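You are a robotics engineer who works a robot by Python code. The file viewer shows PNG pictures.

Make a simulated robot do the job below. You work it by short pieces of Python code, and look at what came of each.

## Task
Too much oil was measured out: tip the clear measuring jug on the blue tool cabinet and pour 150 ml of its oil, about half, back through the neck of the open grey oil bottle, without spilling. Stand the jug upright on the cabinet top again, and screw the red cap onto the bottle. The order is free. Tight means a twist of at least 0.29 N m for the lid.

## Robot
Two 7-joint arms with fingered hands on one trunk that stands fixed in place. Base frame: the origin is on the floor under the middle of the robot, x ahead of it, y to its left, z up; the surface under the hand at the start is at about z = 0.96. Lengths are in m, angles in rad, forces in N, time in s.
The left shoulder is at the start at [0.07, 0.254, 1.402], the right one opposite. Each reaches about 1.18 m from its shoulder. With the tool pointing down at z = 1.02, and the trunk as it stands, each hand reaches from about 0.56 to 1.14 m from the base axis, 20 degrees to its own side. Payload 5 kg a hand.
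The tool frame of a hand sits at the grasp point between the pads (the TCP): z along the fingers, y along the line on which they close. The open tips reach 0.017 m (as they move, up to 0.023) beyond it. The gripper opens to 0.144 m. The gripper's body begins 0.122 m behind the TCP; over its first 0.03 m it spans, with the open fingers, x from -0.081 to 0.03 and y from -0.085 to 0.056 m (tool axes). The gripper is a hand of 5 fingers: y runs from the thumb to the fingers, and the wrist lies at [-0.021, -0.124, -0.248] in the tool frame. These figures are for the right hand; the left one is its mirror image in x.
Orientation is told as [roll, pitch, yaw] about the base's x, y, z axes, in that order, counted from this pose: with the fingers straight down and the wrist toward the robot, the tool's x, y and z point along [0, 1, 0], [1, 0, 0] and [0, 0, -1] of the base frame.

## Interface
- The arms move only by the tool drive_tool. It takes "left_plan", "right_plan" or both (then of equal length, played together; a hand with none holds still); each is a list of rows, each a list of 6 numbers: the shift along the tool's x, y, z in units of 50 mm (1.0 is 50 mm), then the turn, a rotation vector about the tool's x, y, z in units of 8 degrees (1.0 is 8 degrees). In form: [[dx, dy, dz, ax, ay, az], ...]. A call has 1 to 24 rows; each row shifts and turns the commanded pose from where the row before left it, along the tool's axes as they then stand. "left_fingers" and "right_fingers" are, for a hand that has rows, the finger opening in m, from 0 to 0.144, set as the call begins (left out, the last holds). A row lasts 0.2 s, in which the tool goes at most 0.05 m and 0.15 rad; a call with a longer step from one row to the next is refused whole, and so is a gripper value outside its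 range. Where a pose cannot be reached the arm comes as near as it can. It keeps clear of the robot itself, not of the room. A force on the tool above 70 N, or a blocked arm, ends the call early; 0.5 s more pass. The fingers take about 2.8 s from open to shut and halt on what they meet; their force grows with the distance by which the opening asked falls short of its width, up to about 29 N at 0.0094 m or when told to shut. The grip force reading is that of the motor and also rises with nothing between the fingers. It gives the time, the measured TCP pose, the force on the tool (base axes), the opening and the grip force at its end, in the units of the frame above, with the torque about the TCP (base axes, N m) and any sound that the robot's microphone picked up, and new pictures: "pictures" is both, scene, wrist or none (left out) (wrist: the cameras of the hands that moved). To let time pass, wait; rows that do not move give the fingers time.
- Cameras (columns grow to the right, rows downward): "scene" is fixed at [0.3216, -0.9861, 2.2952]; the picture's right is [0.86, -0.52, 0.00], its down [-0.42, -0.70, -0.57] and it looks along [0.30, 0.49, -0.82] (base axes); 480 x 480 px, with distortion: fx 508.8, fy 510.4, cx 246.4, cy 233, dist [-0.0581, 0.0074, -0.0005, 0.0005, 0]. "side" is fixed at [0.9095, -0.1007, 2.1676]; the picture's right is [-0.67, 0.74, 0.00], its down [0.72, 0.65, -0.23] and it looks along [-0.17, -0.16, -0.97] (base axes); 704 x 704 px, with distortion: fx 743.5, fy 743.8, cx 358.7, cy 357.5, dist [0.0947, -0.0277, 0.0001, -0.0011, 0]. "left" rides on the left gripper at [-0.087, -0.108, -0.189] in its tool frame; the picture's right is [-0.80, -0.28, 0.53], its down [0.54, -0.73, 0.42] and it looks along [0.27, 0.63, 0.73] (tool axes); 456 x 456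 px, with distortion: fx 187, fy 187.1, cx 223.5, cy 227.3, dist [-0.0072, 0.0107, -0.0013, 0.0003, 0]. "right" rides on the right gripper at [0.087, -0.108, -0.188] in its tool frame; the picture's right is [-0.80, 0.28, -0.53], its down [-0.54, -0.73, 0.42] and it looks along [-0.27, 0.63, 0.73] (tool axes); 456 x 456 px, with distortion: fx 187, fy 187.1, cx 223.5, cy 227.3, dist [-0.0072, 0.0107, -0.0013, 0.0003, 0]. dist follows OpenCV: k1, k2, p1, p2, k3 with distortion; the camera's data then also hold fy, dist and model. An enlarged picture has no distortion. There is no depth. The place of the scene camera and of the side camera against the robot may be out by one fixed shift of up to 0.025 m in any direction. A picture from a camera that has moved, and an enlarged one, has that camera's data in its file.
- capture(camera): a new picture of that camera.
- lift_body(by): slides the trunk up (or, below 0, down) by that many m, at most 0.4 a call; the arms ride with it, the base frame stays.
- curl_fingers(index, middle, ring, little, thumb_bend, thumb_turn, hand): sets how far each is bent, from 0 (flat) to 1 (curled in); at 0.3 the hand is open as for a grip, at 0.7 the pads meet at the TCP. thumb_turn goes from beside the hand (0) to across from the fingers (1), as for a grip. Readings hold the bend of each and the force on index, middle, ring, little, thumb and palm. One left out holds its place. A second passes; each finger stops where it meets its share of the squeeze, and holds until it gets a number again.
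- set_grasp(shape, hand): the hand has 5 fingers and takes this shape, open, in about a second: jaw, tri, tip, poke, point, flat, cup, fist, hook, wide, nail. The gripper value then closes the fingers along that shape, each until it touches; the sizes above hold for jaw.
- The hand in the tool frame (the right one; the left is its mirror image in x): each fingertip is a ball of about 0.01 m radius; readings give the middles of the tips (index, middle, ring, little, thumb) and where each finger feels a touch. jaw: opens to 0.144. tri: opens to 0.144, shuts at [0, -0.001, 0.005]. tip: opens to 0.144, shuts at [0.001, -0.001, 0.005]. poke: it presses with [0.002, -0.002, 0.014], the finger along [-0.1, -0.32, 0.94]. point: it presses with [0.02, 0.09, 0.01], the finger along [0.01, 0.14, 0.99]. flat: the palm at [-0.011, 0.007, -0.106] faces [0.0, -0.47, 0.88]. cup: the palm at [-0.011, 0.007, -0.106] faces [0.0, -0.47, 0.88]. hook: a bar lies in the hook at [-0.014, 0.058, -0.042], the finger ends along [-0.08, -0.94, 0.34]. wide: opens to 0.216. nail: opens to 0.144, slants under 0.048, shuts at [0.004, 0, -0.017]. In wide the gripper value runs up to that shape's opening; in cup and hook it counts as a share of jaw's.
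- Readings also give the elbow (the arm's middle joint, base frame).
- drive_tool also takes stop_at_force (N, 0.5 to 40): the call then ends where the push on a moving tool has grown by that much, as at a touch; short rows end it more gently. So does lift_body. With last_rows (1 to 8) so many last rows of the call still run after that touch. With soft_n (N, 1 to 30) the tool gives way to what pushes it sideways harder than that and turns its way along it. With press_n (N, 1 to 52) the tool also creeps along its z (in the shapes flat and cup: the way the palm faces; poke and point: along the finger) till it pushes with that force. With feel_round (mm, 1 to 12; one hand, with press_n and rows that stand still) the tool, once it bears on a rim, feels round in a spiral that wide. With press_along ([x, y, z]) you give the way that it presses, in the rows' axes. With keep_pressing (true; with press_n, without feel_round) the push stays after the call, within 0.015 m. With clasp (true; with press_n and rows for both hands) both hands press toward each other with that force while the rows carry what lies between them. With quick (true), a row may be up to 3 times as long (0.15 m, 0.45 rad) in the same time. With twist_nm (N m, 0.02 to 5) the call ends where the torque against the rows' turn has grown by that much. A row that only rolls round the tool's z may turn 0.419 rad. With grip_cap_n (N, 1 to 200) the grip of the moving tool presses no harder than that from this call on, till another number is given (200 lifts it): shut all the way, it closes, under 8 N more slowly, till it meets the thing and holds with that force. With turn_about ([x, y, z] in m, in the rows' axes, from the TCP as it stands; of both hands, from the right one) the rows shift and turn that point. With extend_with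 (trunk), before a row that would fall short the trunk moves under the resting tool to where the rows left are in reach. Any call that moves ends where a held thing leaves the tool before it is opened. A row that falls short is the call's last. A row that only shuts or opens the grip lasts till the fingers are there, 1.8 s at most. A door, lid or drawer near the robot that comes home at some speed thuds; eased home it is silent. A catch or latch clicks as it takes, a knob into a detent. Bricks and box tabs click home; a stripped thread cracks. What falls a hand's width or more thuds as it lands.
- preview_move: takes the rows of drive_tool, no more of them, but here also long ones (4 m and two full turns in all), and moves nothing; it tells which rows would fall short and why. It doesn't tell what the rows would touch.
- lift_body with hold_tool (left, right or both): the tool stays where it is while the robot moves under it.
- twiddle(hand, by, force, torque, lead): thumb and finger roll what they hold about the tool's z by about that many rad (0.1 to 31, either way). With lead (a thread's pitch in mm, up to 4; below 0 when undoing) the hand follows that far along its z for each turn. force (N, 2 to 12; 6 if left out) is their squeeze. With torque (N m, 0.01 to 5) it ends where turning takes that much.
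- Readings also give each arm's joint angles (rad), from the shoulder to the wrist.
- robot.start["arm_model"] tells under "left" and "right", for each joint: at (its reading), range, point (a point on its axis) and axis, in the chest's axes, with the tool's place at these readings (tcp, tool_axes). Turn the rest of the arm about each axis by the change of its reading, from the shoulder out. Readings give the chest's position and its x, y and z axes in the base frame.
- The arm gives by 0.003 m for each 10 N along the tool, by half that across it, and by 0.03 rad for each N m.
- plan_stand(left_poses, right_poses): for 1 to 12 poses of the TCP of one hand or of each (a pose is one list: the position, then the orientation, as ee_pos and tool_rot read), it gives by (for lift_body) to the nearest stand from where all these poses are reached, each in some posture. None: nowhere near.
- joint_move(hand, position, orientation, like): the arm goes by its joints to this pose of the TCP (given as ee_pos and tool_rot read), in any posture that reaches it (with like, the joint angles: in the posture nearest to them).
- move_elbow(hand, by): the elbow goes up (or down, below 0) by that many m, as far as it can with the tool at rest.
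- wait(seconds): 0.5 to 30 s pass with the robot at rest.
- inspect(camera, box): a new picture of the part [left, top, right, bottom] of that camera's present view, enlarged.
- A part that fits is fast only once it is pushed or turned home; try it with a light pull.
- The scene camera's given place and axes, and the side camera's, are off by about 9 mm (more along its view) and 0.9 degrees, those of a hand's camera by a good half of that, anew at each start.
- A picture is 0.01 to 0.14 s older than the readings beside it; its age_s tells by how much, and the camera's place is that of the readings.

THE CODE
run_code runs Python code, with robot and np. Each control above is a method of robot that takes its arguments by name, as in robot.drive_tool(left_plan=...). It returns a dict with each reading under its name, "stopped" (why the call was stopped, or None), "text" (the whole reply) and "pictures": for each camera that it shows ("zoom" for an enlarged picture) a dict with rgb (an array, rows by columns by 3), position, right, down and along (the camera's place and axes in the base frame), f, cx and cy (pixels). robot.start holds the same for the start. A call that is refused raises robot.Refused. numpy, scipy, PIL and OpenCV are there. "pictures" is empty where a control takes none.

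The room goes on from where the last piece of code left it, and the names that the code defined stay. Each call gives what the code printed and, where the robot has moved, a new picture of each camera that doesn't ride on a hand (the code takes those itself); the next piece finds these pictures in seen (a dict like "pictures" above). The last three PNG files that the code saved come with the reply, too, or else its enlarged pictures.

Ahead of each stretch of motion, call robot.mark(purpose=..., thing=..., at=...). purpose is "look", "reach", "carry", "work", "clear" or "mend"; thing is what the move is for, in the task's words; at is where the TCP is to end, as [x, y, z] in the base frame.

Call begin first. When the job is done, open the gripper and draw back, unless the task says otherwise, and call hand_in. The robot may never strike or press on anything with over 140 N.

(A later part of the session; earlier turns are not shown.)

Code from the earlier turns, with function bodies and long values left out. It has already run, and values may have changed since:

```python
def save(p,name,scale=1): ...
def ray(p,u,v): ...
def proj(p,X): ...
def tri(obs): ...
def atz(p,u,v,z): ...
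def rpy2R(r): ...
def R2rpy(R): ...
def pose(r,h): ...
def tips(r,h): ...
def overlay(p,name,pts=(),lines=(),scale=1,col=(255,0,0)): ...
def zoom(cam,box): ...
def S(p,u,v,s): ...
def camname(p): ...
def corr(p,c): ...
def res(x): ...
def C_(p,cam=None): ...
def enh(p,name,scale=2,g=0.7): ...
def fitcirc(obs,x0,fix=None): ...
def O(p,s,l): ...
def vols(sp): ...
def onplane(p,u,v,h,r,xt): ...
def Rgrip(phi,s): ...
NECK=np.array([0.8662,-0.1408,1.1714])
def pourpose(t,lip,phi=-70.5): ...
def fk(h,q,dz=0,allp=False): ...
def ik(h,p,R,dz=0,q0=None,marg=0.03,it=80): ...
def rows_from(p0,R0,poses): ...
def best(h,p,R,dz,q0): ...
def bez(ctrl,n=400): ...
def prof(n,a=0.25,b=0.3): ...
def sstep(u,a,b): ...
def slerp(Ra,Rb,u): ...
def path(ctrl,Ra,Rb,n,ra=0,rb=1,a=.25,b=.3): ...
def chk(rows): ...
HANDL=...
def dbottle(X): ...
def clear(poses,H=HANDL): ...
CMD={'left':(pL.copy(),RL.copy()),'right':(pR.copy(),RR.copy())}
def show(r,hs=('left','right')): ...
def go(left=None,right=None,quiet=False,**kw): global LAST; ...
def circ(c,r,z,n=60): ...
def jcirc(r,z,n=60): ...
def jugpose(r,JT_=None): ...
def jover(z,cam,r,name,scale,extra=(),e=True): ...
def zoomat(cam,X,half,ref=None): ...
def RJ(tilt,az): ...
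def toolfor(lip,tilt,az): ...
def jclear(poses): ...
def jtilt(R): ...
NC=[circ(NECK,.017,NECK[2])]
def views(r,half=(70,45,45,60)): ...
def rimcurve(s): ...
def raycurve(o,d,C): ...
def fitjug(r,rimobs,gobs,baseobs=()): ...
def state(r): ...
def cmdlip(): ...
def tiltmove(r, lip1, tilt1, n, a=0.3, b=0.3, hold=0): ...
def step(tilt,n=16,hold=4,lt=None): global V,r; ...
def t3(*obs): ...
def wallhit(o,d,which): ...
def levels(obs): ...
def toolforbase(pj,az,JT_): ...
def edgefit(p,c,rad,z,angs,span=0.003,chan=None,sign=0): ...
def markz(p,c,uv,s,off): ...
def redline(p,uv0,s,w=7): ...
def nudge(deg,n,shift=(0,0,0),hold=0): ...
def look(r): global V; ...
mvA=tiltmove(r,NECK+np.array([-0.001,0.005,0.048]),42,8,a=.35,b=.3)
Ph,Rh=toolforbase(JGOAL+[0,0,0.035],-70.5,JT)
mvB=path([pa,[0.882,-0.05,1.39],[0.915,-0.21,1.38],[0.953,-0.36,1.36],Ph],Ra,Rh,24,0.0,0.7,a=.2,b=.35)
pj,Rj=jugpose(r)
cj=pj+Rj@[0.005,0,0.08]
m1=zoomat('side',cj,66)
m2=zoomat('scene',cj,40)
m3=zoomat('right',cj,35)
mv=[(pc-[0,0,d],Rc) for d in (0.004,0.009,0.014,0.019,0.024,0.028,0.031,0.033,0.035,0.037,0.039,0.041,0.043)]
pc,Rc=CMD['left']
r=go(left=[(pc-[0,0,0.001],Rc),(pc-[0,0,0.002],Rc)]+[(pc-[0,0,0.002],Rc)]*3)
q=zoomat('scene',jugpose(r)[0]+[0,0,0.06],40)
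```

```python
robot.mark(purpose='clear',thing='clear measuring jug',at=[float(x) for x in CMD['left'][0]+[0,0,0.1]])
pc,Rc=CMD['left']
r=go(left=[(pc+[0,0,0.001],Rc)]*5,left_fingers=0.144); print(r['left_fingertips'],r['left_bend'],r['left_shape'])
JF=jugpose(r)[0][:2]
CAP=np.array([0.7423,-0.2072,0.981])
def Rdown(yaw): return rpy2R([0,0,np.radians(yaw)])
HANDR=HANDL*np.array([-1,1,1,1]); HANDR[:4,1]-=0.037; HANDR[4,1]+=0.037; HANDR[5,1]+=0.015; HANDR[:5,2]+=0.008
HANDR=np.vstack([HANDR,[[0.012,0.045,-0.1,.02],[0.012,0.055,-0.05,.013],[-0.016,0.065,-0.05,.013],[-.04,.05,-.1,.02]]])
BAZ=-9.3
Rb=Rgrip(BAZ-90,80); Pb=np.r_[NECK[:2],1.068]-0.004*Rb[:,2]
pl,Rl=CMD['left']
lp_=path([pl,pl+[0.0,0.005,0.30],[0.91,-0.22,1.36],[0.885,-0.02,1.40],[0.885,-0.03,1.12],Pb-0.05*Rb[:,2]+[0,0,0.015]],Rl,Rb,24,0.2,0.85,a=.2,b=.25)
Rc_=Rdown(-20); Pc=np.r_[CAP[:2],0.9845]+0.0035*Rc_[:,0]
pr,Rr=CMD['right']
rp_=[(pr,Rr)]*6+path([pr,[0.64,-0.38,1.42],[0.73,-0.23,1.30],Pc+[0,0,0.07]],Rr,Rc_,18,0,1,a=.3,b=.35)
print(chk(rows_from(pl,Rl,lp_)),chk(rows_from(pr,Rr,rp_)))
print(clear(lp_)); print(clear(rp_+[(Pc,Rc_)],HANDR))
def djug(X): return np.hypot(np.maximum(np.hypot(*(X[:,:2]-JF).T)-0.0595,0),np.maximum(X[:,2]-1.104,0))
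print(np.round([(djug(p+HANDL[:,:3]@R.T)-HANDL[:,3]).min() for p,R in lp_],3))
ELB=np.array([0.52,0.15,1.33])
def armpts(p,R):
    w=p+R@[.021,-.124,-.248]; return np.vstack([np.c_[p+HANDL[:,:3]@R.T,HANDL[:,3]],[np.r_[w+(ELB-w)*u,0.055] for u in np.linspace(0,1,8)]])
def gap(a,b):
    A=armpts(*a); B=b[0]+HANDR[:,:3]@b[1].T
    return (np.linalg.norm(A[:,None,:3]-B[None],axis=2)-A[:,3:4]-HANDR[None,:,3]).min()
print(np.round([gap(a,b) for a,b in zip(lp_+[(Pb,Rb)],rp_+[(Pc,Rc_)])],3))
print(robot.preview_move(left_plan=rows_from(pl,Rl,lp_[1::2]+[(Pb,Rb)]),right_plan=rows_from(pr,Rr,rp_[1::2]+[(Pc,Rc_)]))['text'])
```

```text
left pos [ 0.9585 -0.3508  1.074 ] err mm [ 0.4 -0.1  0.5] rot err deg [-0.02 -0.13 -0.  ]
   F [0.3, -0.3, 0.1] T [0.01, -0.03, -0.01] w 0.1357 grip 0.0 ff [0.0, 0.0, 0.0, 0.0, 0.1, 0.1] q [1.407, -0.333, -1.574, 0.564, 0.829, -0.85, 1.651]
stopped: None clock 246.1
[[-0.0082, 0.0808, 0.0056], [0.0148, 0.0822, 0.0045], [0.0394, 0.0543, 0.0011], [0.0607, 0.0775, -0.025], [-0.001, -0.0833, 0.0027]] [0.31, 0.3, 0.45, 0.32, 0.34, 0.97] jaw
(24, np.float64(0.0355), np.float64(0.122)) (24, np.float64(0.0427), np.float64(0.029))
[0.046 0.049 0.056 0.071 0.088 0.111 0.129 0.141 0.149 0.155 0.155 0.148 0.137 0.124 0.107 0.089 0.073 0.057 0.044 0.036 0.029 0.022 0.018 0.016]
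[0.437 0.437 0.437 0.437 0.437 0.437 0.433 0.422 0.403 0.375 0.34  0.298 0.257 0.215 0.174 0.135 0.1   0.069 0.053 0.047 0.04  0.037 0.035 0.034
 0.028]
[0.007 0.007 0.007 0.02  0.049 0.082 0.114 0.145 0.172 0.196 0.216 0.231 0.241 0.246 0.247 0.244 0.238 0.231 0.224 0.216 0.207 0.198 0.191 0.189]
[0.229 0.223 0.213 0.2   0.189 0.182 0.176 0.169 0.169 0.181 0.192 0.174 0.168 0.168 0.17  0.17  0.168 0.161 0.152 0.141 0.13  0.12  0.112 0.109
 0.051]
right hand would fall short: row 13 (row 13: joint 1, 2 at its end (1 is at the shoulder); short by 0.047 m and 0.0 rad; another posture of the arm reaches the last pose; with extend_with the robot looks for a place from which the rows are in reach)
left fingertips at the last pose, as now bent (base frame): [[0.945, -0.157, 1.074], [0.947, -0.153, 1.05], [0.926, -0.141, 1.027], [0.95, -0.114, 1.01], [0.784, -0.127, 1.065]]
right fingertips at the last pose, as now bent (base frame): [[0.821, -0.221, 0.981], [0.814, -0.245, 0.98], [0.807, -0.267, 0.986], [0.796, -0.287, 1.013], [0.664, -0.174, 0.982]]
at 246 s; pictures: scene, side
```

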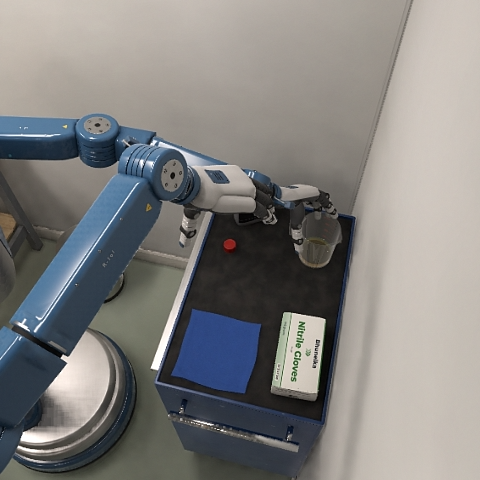

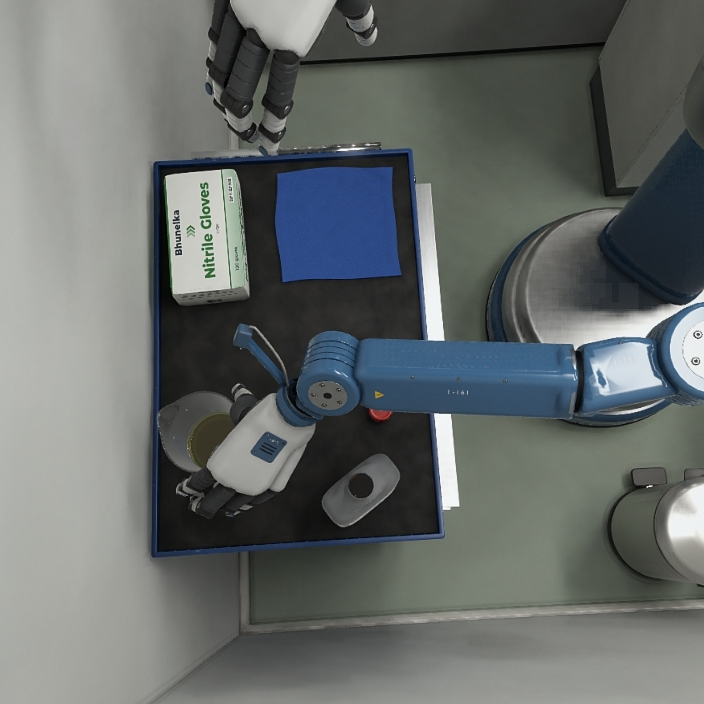

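```python
qR=np.array(r['right_joint angles'])
def show_path(qa,qb):
    out=[]
    for u in np.linspace(0,1,11):
        p,T,P_,A_=fk('right',qa+(qb-qa)*u,0,True); out.append(np.r_[p,P_[3],np.degrees(np.arccos(-T[2,2]))])
    return np.array(out)
Pw=Pc+np.array([-0.02,-0.03,0.17])
for q0_ in ([0.9,0.6,-0.6,1.5,0.6,-1.3,0.5],[0.9,0.9,-1.0,1.5,1.0,-1.2,0.5],[0.6,1.2,-1.0,1.5,1.4,-1.2,0.5],[1.5,0.6,-1.3,1.5,1.0,-1.2,0.5]):
    q,e=ik('right',Pw,Rc_,0,q0_,marg=0.1); print(q,e,fk('right',q,0,True)[2][3])
print(show_path(qR,q))
for yaw in (-20,0,20,45): print(yaw,robot.preview_move(right_plan=rows_from(pr,Rr,[(Pc+[0,0,.15],Rdown(yaw)),(Pc,Rdown(yaw))]))['text'][:230])
```

```text
[ 0.9917  0.7238 -0.8383  2.0623  0.6373 -1.8795  1.202 ] 6.777947949056591e-09 [ 0.3917 -0.5426  1.2199]
[ 1.3229  0.859  -1.2598  2.0623  0.8348 -1.6855  1.42  ] 4.6045330920370965e-08 [ 0.3945 -0.5848  1.3308]
[ 1.3431  0.8631 -1.2845  2.0623  0.8436 -1.6745  1.4299] 9.600845501868811e-09 [ 0.3945 -0.5859  1.3368]
[ 1.4086  0.8737 -1.3642  2.0623  0.8706 -1.6391  1.4607] 6.126757334897675e-09 [ 0.3946 -0.589   1.3559]
code68:6: RuntimeWarning: invalid value encountered in arccos
  p,T,P_,A_=fk('right',qa+(qb-qa)*u,0,True); out.append(np.r_[p,P_[3],np.degrees(np.arccos(-T[2,2]))])
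[[ 0.5954 -0.434   1.4829  0.0939 -0.6522  1.6462     nan]
 [ 0.5854 -0.4983  1.4418  0.0718 -0.681   1.5926  3.9851]
 [ 0.5801 -0.5371  1.3891  0.0647 -0.7023  1.5348  8.3578]
 [ 0.583  -0.5499  1.3315  0.0731 -0.7155  1.4771 12.4103]
 [ 0.5947 -0.5386  1.2758  0.0963 -0.7204  1.4237 15.668 ]
 [ 0.6134 -0.5069  1.2274  0.1326 -0.717   1.3786 17.691 ]
 [ 0.6362 -0.4598  1.1901  0.1793 -0.7054  1.3449 18.1086]
 [ 0.6597 -0.4031  1.1652  0.2327 -0.6862  1.3251 16.6464]
 [ 0.6816 -0.3425  1.1524  0.2891 -0.6598  1.3204 13.1439]
 [ 0.7006 -0.2832  1.1505  0.3443 -0.6271  1.331   7.5569]
 [ 0.7165 -0.229   1.1579  0.3946 -0.589   1.3559     nan]]
-20 right hand would fall short: row 1, 2 (row 1: the arm would meet the other arm; short by 0.171 m and 0.14 rad; another posture of the arm reaches the last pose; with extend_with the robot looks for a place from which the rows are 
0 right hand would fall short: row 1, 2 (row 1: the arm would meet the other arm; short by 0.196 m and 0.0 rad; another posture of the arm reaches the last pose; with extend_with the robot looks for a place from which the rows are i
20 right hand would fall short: row 1, 2 (row 1: the arm would meet the other arm; short by 0.212 m and 0.175 rad; another posture of the arm reaches the last pose; with extend_with the robot looks for a place from which the rows are
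45 right hand would fall short: row 1, 2 (row 1: the arm would meet the other arm; short by 0.221 m and 0.384 rad; another posture of the arm reaches the last pose; with extend_with the robot looks for a place from which the rows are
at 248 s; pictures: scene, side
```

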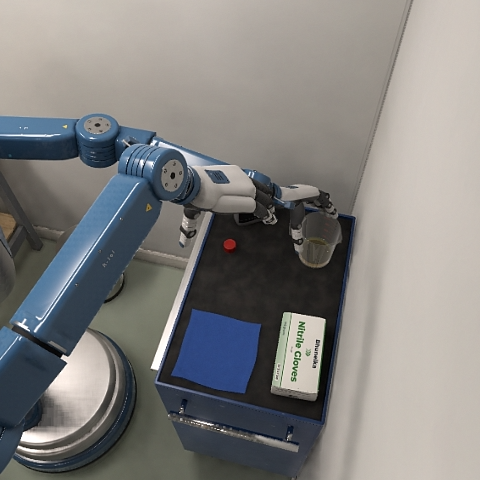

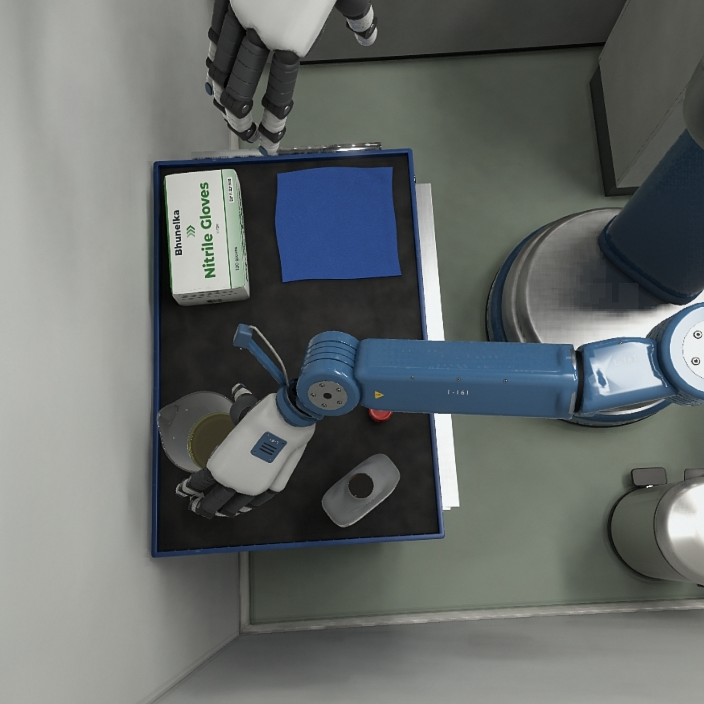

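```python
lp_=path([pl,pl+[0.0,0.012,0.30],[0.91,-0.22,1.36],[0.885,-0.02,1.40],[0.885,-0.03,1.12],Pb-0.04*Rb[:,2]+[0,0,0.012]],Rl,Rb,24,0.2,0.85,a=.2,b=.25)
print(clear(lp_).min(),robot.preview_move(left_plan=rows_from(pl,Rl,lp_))['text'])
robot.mark(purpose='reach',thing='grey oil bottle, to steady it',at=[float(x) for x in Pb])
r=go(left=lp_); print(r['left_fingertips'])
j1m=zoom('side',[145,367,270,492]); j2m=zoom('scene',[284,197,358,271])
q=zoom('side',[290,420,470,600]); overlay(C_(q),'a.png',list(tips(r,'left')),NC,scale=1.3); save(j2m,'b.png',2); save(j1m,'c.png',1.5)
```

```text
0.012 every row is in reach
left fingertips at the last pose, as now bent (base frame): [[0.952, -0.117, 1.093], [0.953, -0.113, 1.069], [0.956, -0.105, 1.046], [0.958, -0.074, 1.029], [0.79, -0.088, 1.083]]
left pos [ 0.8729 -0.098   1.0853] err mm [-0.3  0.  -2.3] rot err deg [-0.02 -0.23 -0.04]
   F [0.8, 0.6, -0.2] T [-0.01, 0.02, -0.02] w 0.135 grip 0.1 ff [0.1, 0.0, 0.0, 0.1, 0.0, 0.0] q [0.817, 0.354, -0.867, 1.232, 1.983, -0.518, 0.25]
stopped: None clock 256.2
[[-0.0082, 0.0808, 0.0056], [0.0148, 0.0822, 0.0045], [0.0388, 0.0825, -0.0003], [0.0605, 0.0795, -0.0275], [-0.001, -0.0833, 0.0027]]
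at 256 s; pictures: scene, side, a.png, b.png, c.png
```

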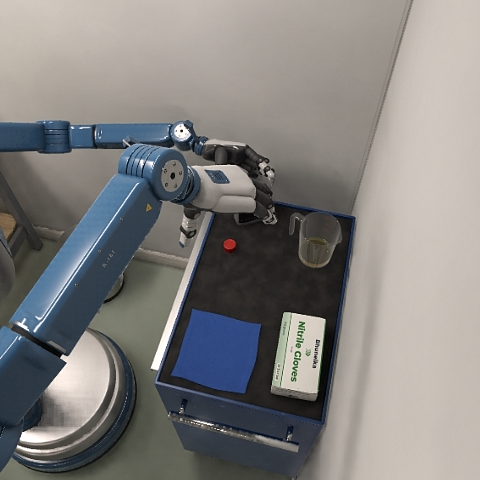

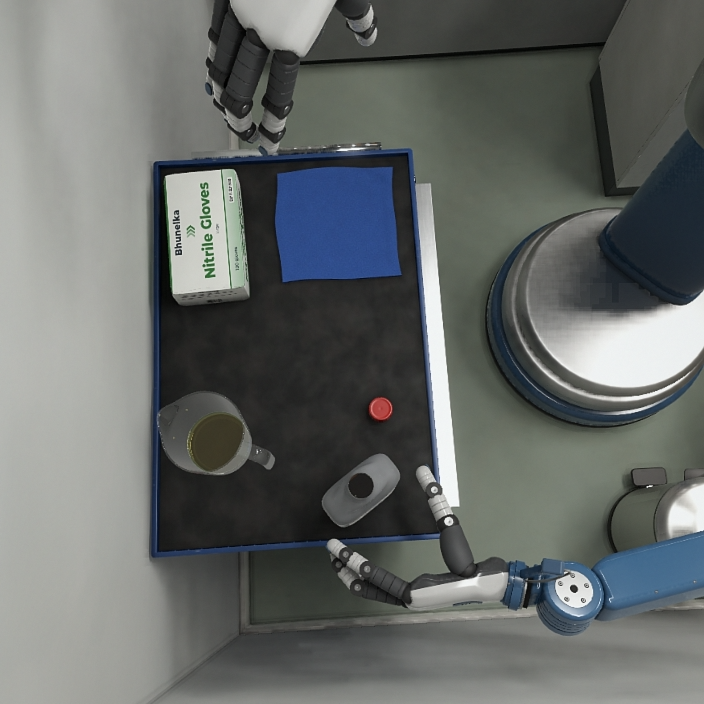

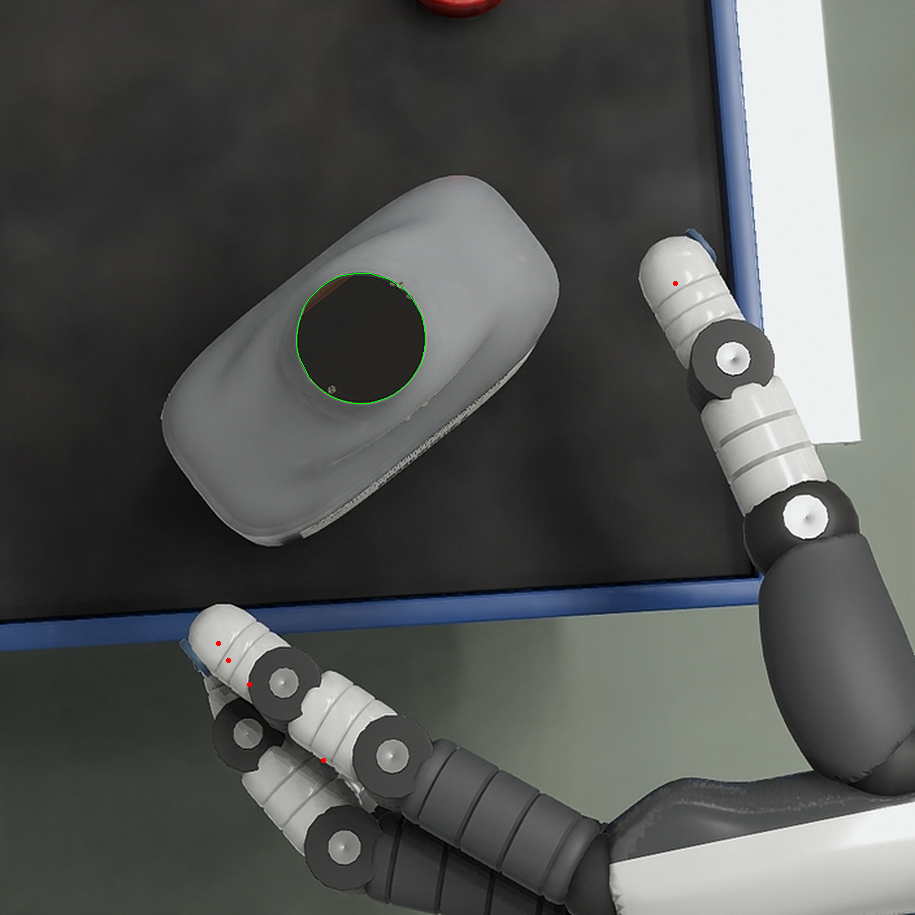

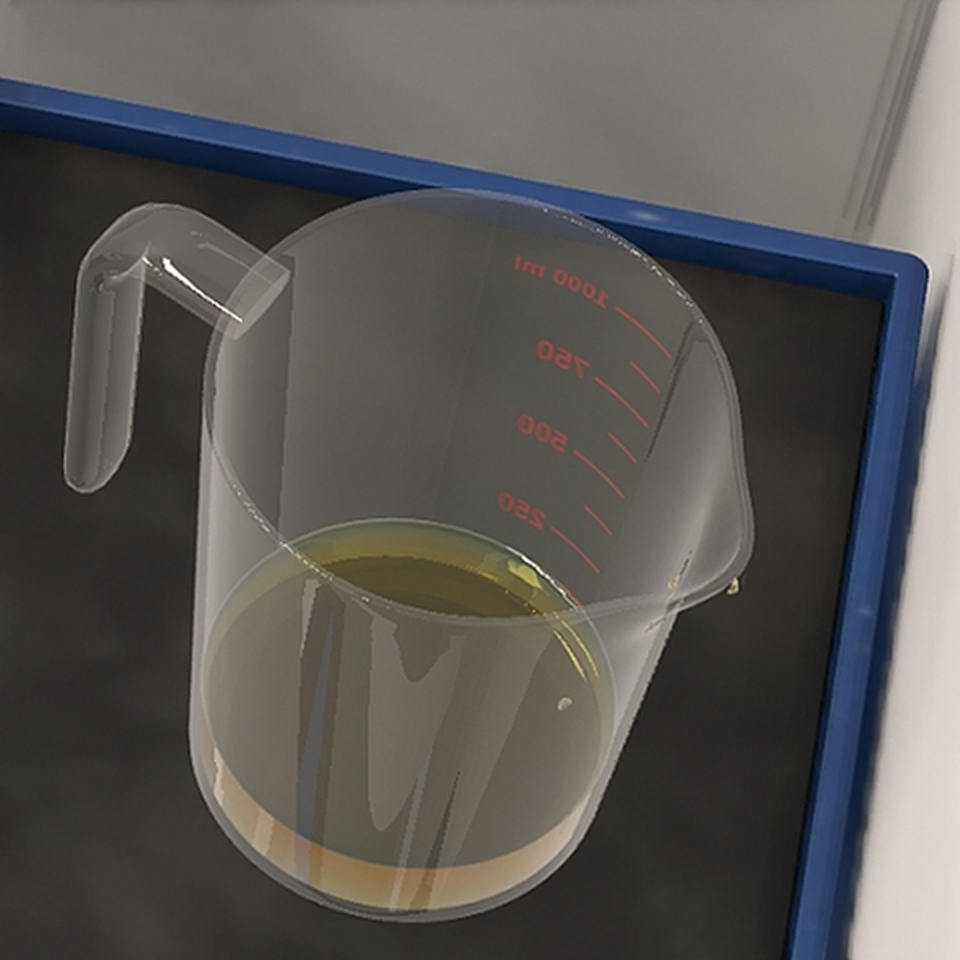

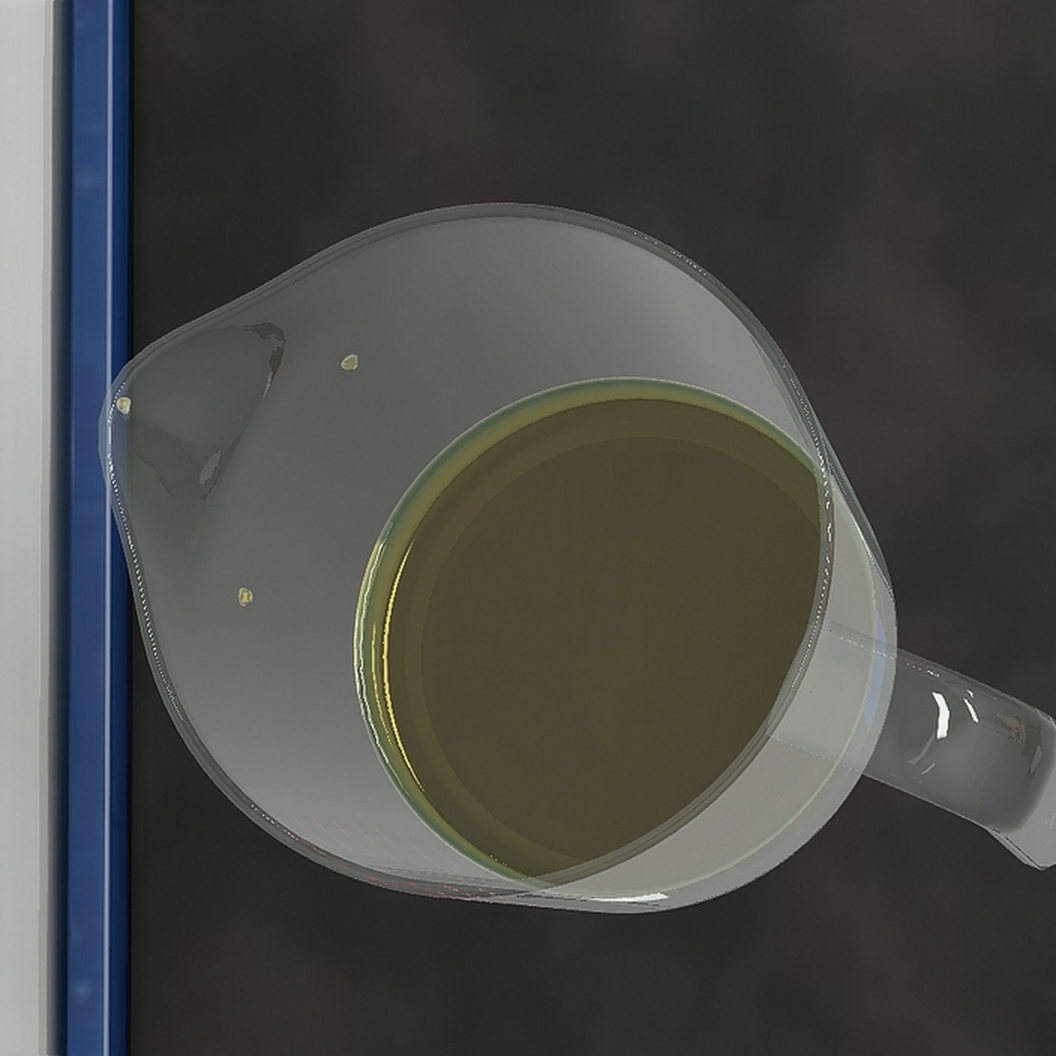

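```python
rimm=O(j1m,1.5,[(500,203),(400,217),(640,230),(740,300),(810,420),(832,520),(805,660),(730,778),(620,857),(330,862),(220,790)])+O(j2m,2,[(450,188),(350,205),(265,258),(203,390),(240,500),(330,584),(430,620),(530,626),(610,230),(690,303)])
JM_=fitcirc(rimm,[.96,-.37,1.1,.06],fix={2:1.1043,3:.0595})[0][:2]; print(JM_)
z0=0.983; rad=0.0505+(z0-1.001)*0.0624; p=j2m; c=JM_
far=edgefit(p,c,rad,z0,np.arange(20,66,7.5),sign=-1); near=edgefit(p,c,rad-0.001,z0,np.arange(200,246,7.5),chan=[1,0,0],sign=1); b=edgefit(p,c,.0507,.9612,np.arange(200,246,7.5),span=.0015,sign=-1)
tn=np.hypot(*(c-C_(p)['position'][:2]))/(C_(p)['position'][2]-z0); zz=z0+((np.median(far)-np.median(near))/2)/tn
print('poured by level',(1.0019-zz)*7750,(1.00228-zz-np.median(b)/tn)*7750)
pc,Rc=CMD['left']
r=go(left=path([pc,Pb+[0,0,0.002]],Rc,Rb,6,a=.3,b=.5),quiet=True)
r=go(left=[CMD['left']]*3,left_fingers=0.0); print(r['left_touch'],r['left_mean force'])
q=zoom('side',[290,420,470,600]); overlay(C_(q),'a.png',list(tips(r,'left')),NC,scale=1.3)
q2=zoomat('right',NECK+[0,0,-0.08],45); overlay(C_(q2),'b.png',[],NC,scale=2)
```

```text
[ 0.9566 -0.3671]
poured by level 141.1504593756663 147.05353750029647
left pos [ 0.8665 -0.1367  1.0665] err mm [-0.3  0.2 -4.2] rot err deg [-0.28 -0.36  0.02]
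   F [-1.8, 0.2, 0.3] T [0.0, -0.11, -0.06] w 0.1093 grip 29.2 ff [16.4, 7.9, 3.5, 0.0, 28.5, 0.0] q [0.799, 0.293, -0.874, 1.203, 1.953, -0.489, 0.232]
stopped: None clock 262.4
[[-0.0079, 0.0612, 0.0035], [0.0152, 0.0612, 0.0073], [0.0386, 0.0601, 0.0008], None, [0.0002, -0.0565, 0.0031]] [-0.02, -0.22, 0.1]
at 262 s; pictures: scene, side, a.png, b.png
```

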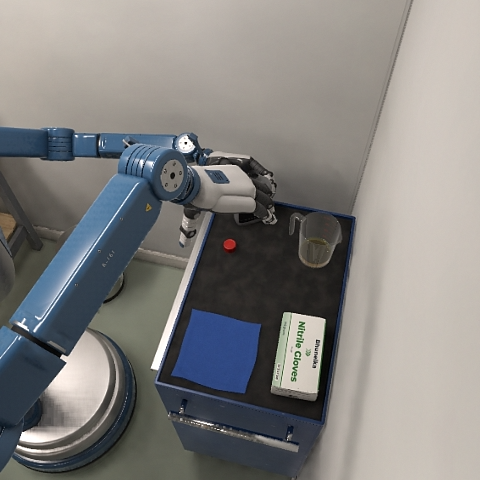

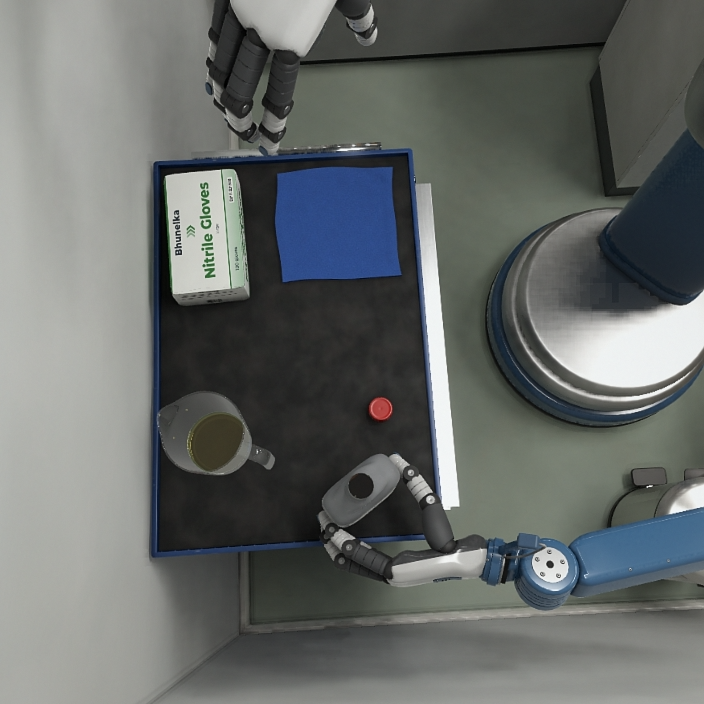

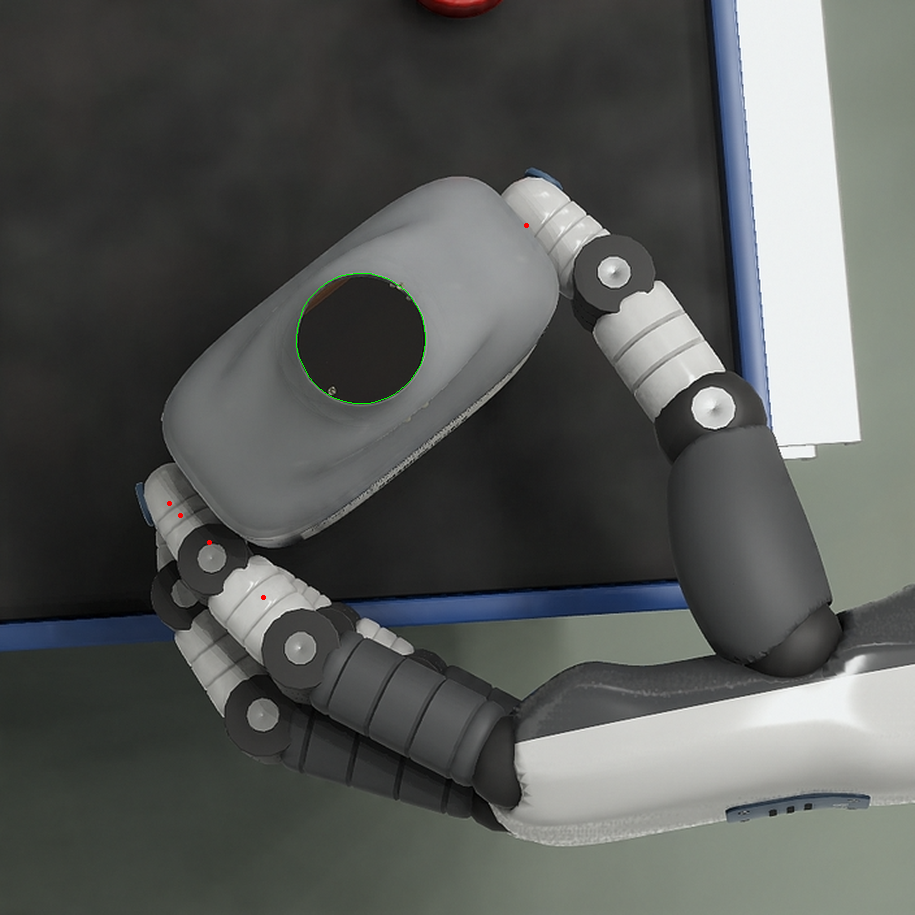

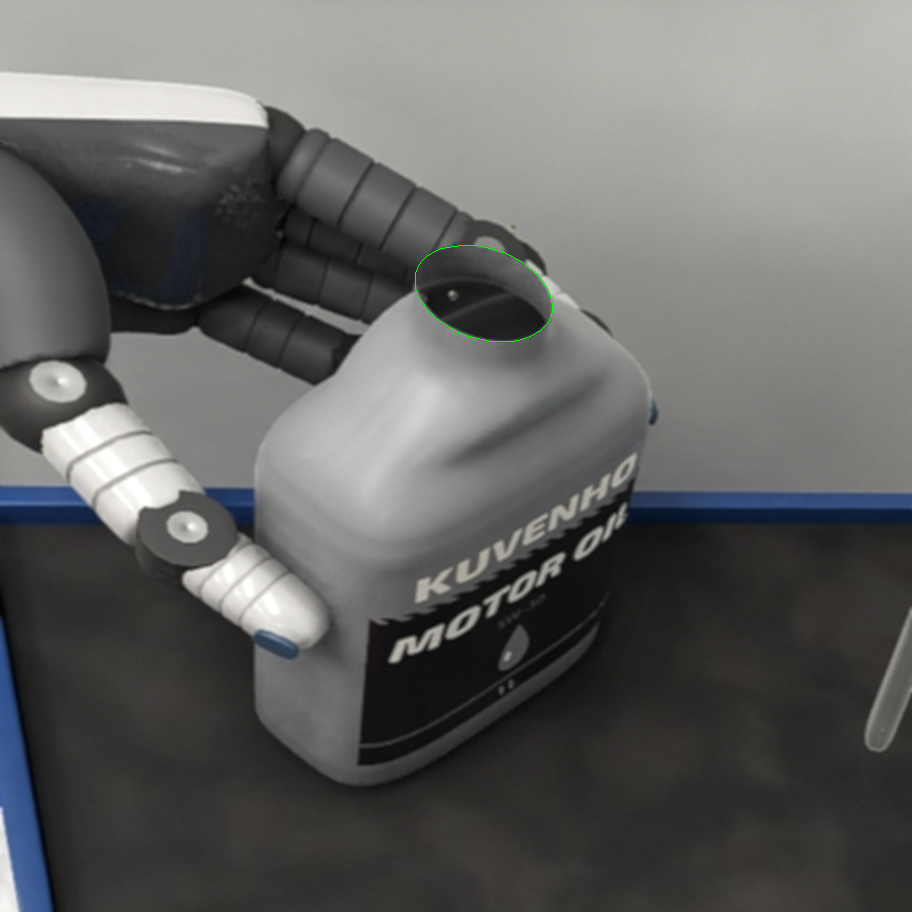

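```python
robot.mark(purpose='reach',thing='red cap',at=[float(x) for x in Pc])
Pw=Pc+np.array([-0.02,-0.03,0.16])
qw,e=ik('right',Pw,Rc_,0,[1.32,0.86,-1.26,2.06,0.83,-1.69,1.42],marg=0.1)
r=robot.joint_move(hand='right',position=[float(x) for x in Pw],orientation=[float(x) for x in R2rpy(Rc_)],like=[float(x) for x in qw])
CMD['right']=(Pw.copy(),Rc_.copy()); show(r); print(r['left_touch'])
pr,Rr=CMD['right']
dn=path([pr,Pc+[0,0,0.08],Pc+[0,0,0.02]],Rr,Rc_,9,a=.3,b=.5)
Pn=np.r_[NECK[:2],1.19]
seq=[dn[-1],(Pc,Rc_),(Pc+[0,0,0.2],Rc_),(Pn+[0,0,.04],Rdown(40))]+[(Pn,Rdown(y)) for y in (80,100,120,100,60,20,-20,-40,-60,-80,-100)]
print(robot.preview_move(right_plan=rows_from(pr,Rr,seq))['text'])
```

```text
left pos [ 0.8667 -0.1366  1.0664] err mm [-0.1  0.3 -4.3] rot err deg [-0.21 -0.31  0.07]
   F [0.9, 1.0, -0.8] T [-0.02, -0.07, 0.02] w 0.1088 grip 28.8 ff [17.1, 9.2, 4.1, 0.0, 29.5, 0.0] q [0.81, 0.304, -0.897, 1.213, 1.963, -0.471, 0.241]
right pos [ 0.7241 -0.2344  1.143 ] err mm [ 0.6 -0.5 -1.5] rot err deg [ 0.08 -0.27  0.12]
   F [-0.6, -0.2, -0.4] T [-0.01, -0.01, -0.02] w 0.1437 grip 0.0 ff [0.1, 0.0, 0.0, 0.0, 0.1, 0.0] q [1.265, 0.855, -1.203, 2.068, 0.799, -1.698, 1.398]
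stopped: None clock 268.4
[[-0.0073, 0.061, 0.0033], [0.0146, 0.0603, 0.0068], [0.0394, 0.0594, 0.0013], None, [0.0, -0.0548, 0.0019]]
every row is in reach
right fingertips at the last pose, as now bent (base frame): [[0.861, -0.222, 1.185], [0.836, -0.219, 1.184], [0.813, -0.216, 1.19], [0.792, -0.209, 1.217], [0.881, -0.059, 1.187]]
at 268 s; pictures: scene, side
```

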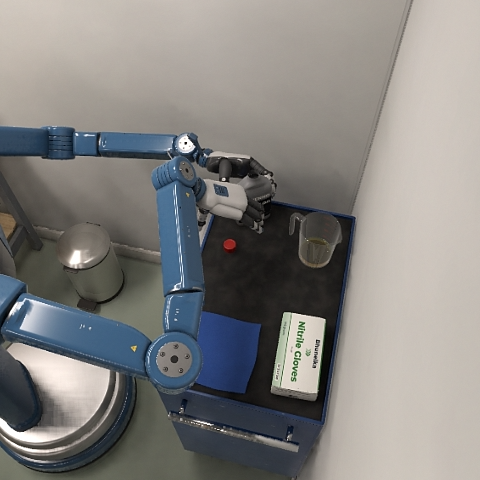

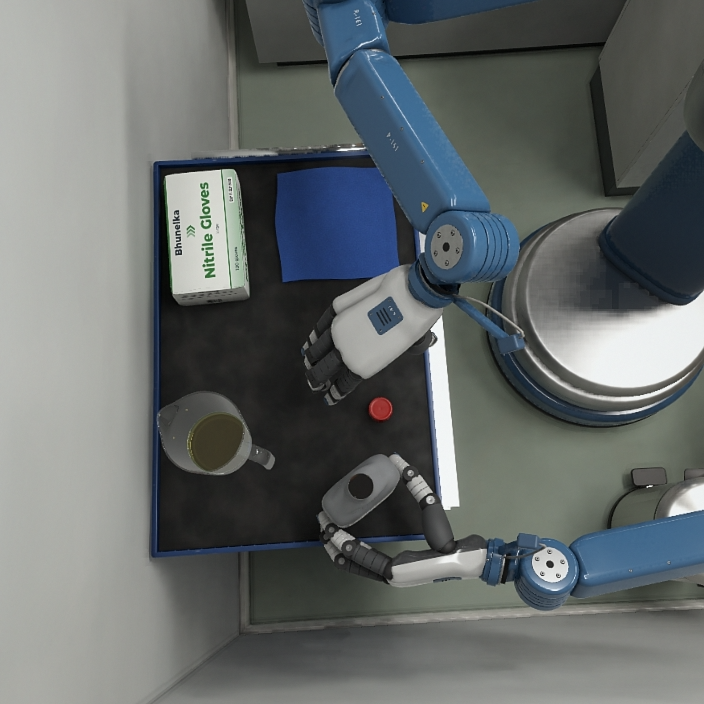

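```python
c1=zoomat('side',CAP,22); c2=zoomat('scene',CAP-[0,0,.01],14); c3=zoomat('right',CAP-[0,0,.01],30)
CL=[circ(CAP,.0195,0.979),circ(CAP,.0195,0.9595)]
overlay(C_(c1),'a.png',[CAP],CL,scale=1); overlay(C_(c2),'b.png',[CAP],CL,scale=1.5); overlay(C_(c3),'c.png',[CAP],CL,scale=1.5)
```

```text
at 268 s; pictures: a.png, b.png, c.png
```

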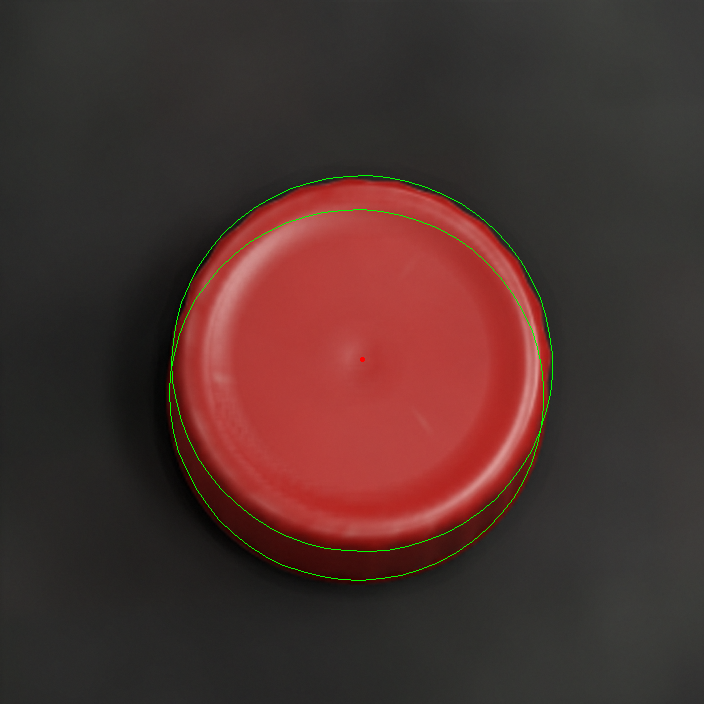

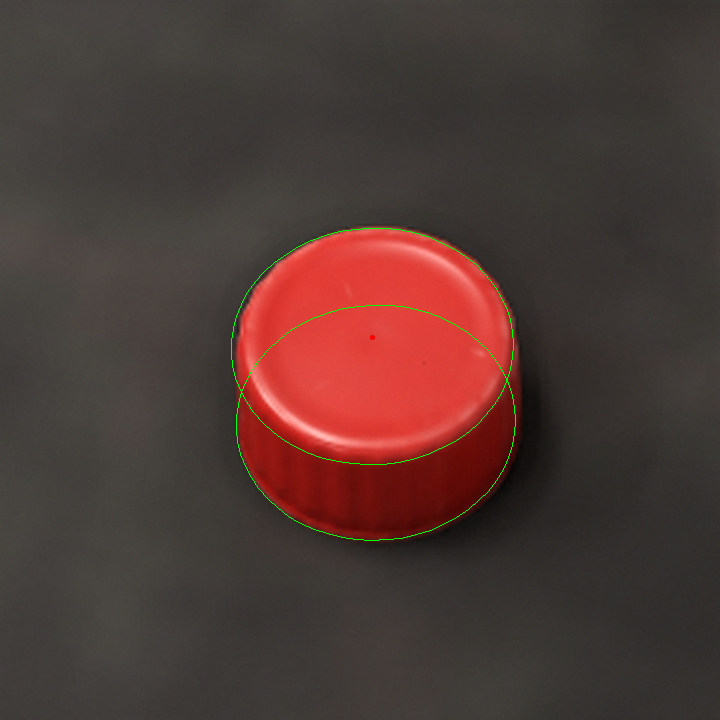

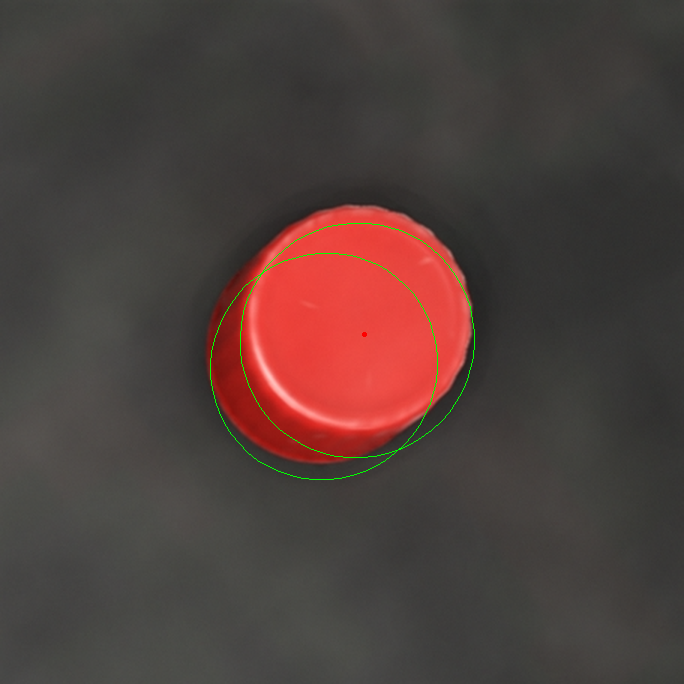

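```python
pr,Rr=CMD['right']
dn=path([pr,Pc+[0,0,0.09],Pc+[0,0,0.012]],Rr,Rc_,10,a=.3,b=.5)
r=go(right=dn,right_fingers=0.068); print(r['right_fingertips'])
c2=zoomat('scene',CAP,28); c3=zoomat('right',CAP,70); c1=zoomat('side',CAP,50)
T_=list(tips(r,'right'))
overlay(C_(c1),'a.png',[CAP]+T_,CL,scale=1); overlay(C_(c2),'b.png',[CAP]+T_,CL,scale=1.8); overlay(C_(c3),'c.png',[CAP]+T_,CL,scale=1.8)
```

```text
right pos [ 0.7442 -0.2032  0.9944] err mm [ 0.7  0.7 -2.1] rot err deg [0.22 0.1  0.06]
   F [0.3, 0.4, -0.4] T [-0.03, 0.01, -0.01] w 0.0676 grip 0.0 ff [0.0, 0.1, 0.0, 0.0, 0.1, 0.1] q [1.103, 0.771, -1.332, 1.937, 0.583, -1.529, 1.475]
stopped: None clock 270.8
[[0.008, 0.0433, 0.0052], [-0.0156, 0.0438, 0.0053], [-0.039, 0.0453, -0.0006], [-0.0591, 0.0486, -0.0171], [0.0, -0.046, 0.0042]]
at 271 s; pictures: scene, side, a.png, b.png, c.png
```

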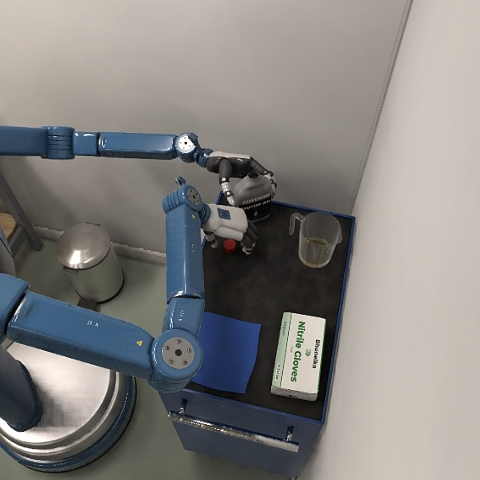

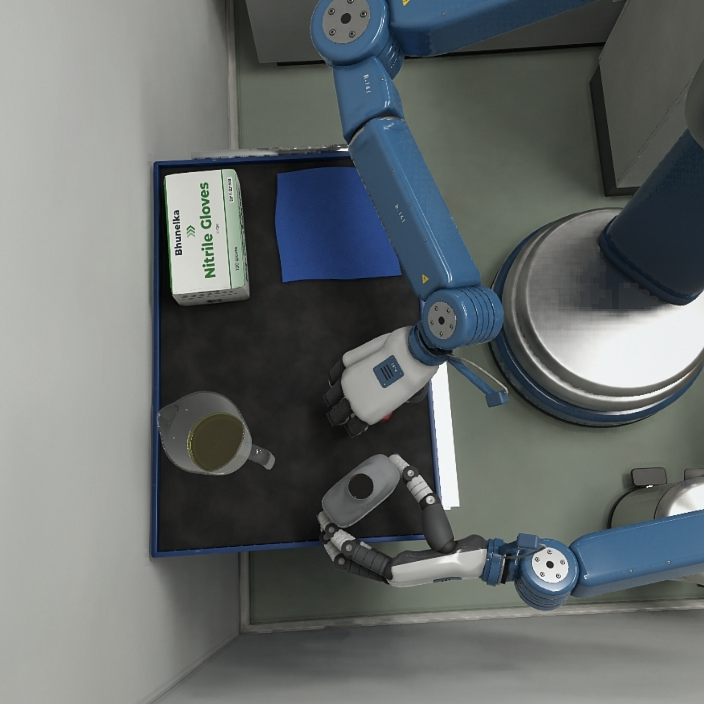

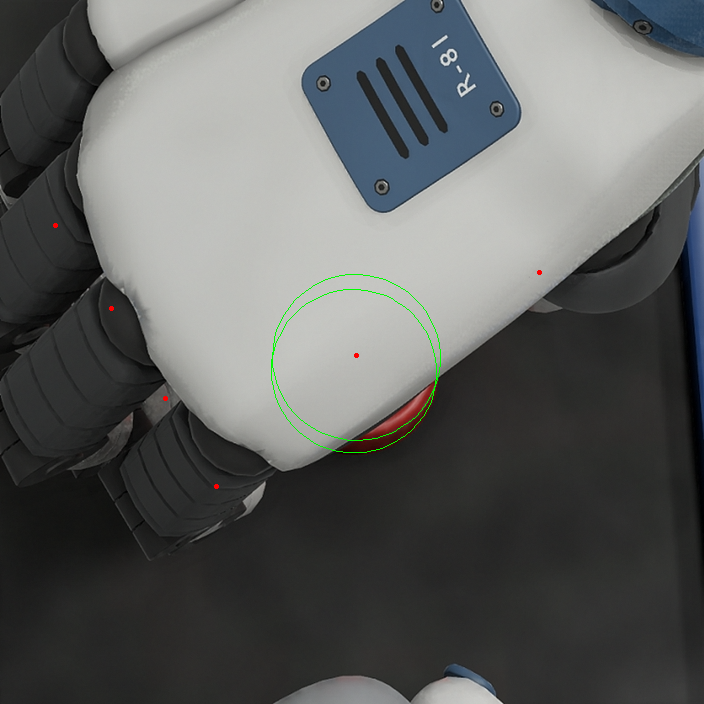

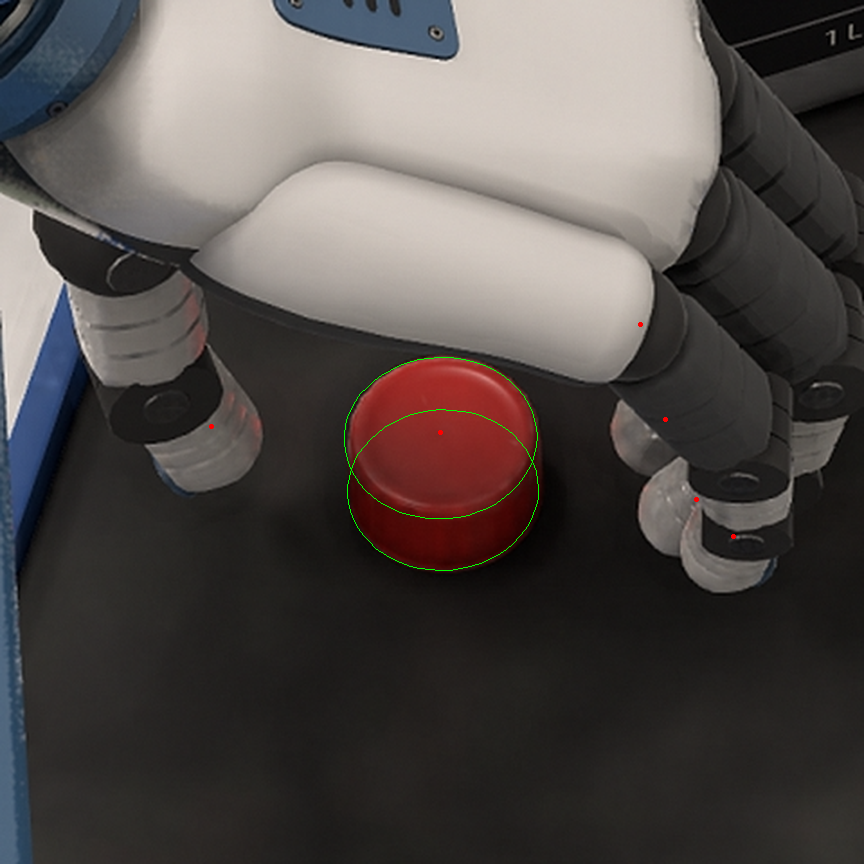

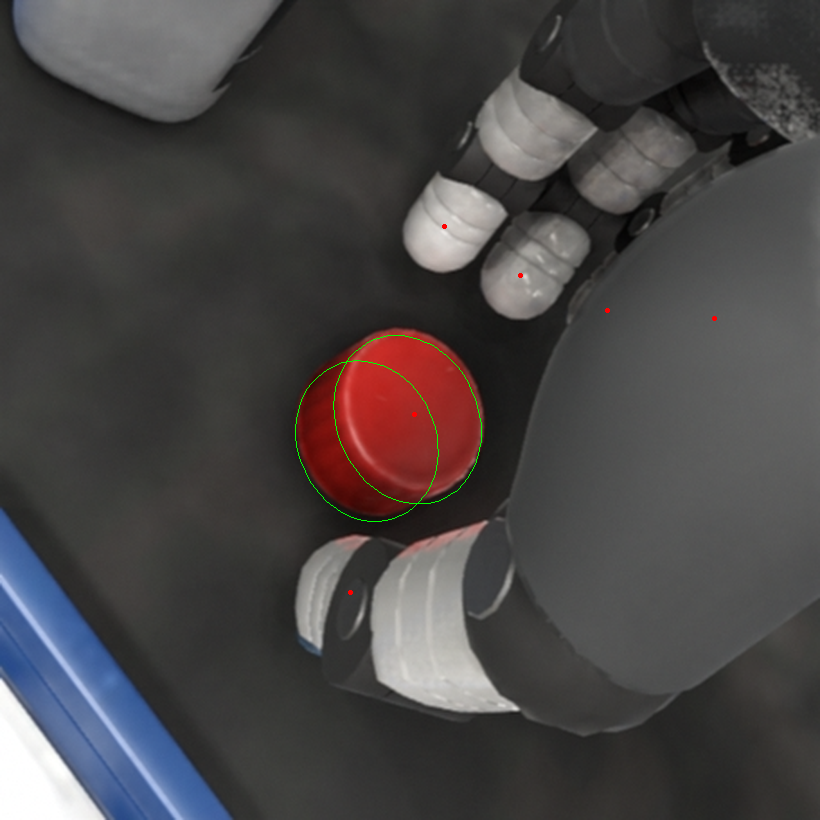

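```python
pr,Rr=CMD['right']; pm,_=pose(r,'right')
tgt=np.r_[CAP[:2],0.9788]+0.0032*Rc_[:,0]+0.0015*Rc_[:,1]-(pm-pr)
r=go(right=path([pr,tgt],Rr,Rr,4,a=.3,b=.6),quiet=True)
r=go(right=[CMD['right']]*3,right_fingers=0.0); print(r['right_touch'],r['right_fingertips'],r['right_mean force'])
Cg=r
c2=zoomat('scene',CAP,22); c3=zoomat('right',CAP,45)
T_=list(tips(r,'right'))
overlay(C_(c2),'b.png',[CAP]+T_,CL,scale=1.8); overlay(C_(c3),'c.png',[CAP]+T_,CL,scale=1.8)
```

```text
right pos [ 0.7446 -0.2043  0.9798] err mm [ 0.5  1.1 -1.1] rot err deg [0.13 0.01 0.06]
   F [-0.3, -0.6, 0.3] T [0.01, 0.01, -0.01] w 0.0282 grip 20.0 ff [11.2, 5.5, 0.0, 0.1, 18.4, 0.0] q [1.086, 0.77, -1.337, 1.925, 0.564, -1.511, 1.478]
stopped: None clock 274.3
[[0.0057, 0.0169, 0.0061], [-0.0132, 0.0167, 0.0048], None, None, [-0.0004, -0.019, 0.004]] [[0.0097, 0.0244, 0.0054], [-0.016, 0.0241, 0.0052], [-0.0382, 0.0166, -0.0002], [-0.061, 0.0194, -0.017], [0.0002, -0.0272, 0.0035]] [0.05, 0.14, 0.17]
at 274 s; pictures: scene, side, b.png, c.png
```

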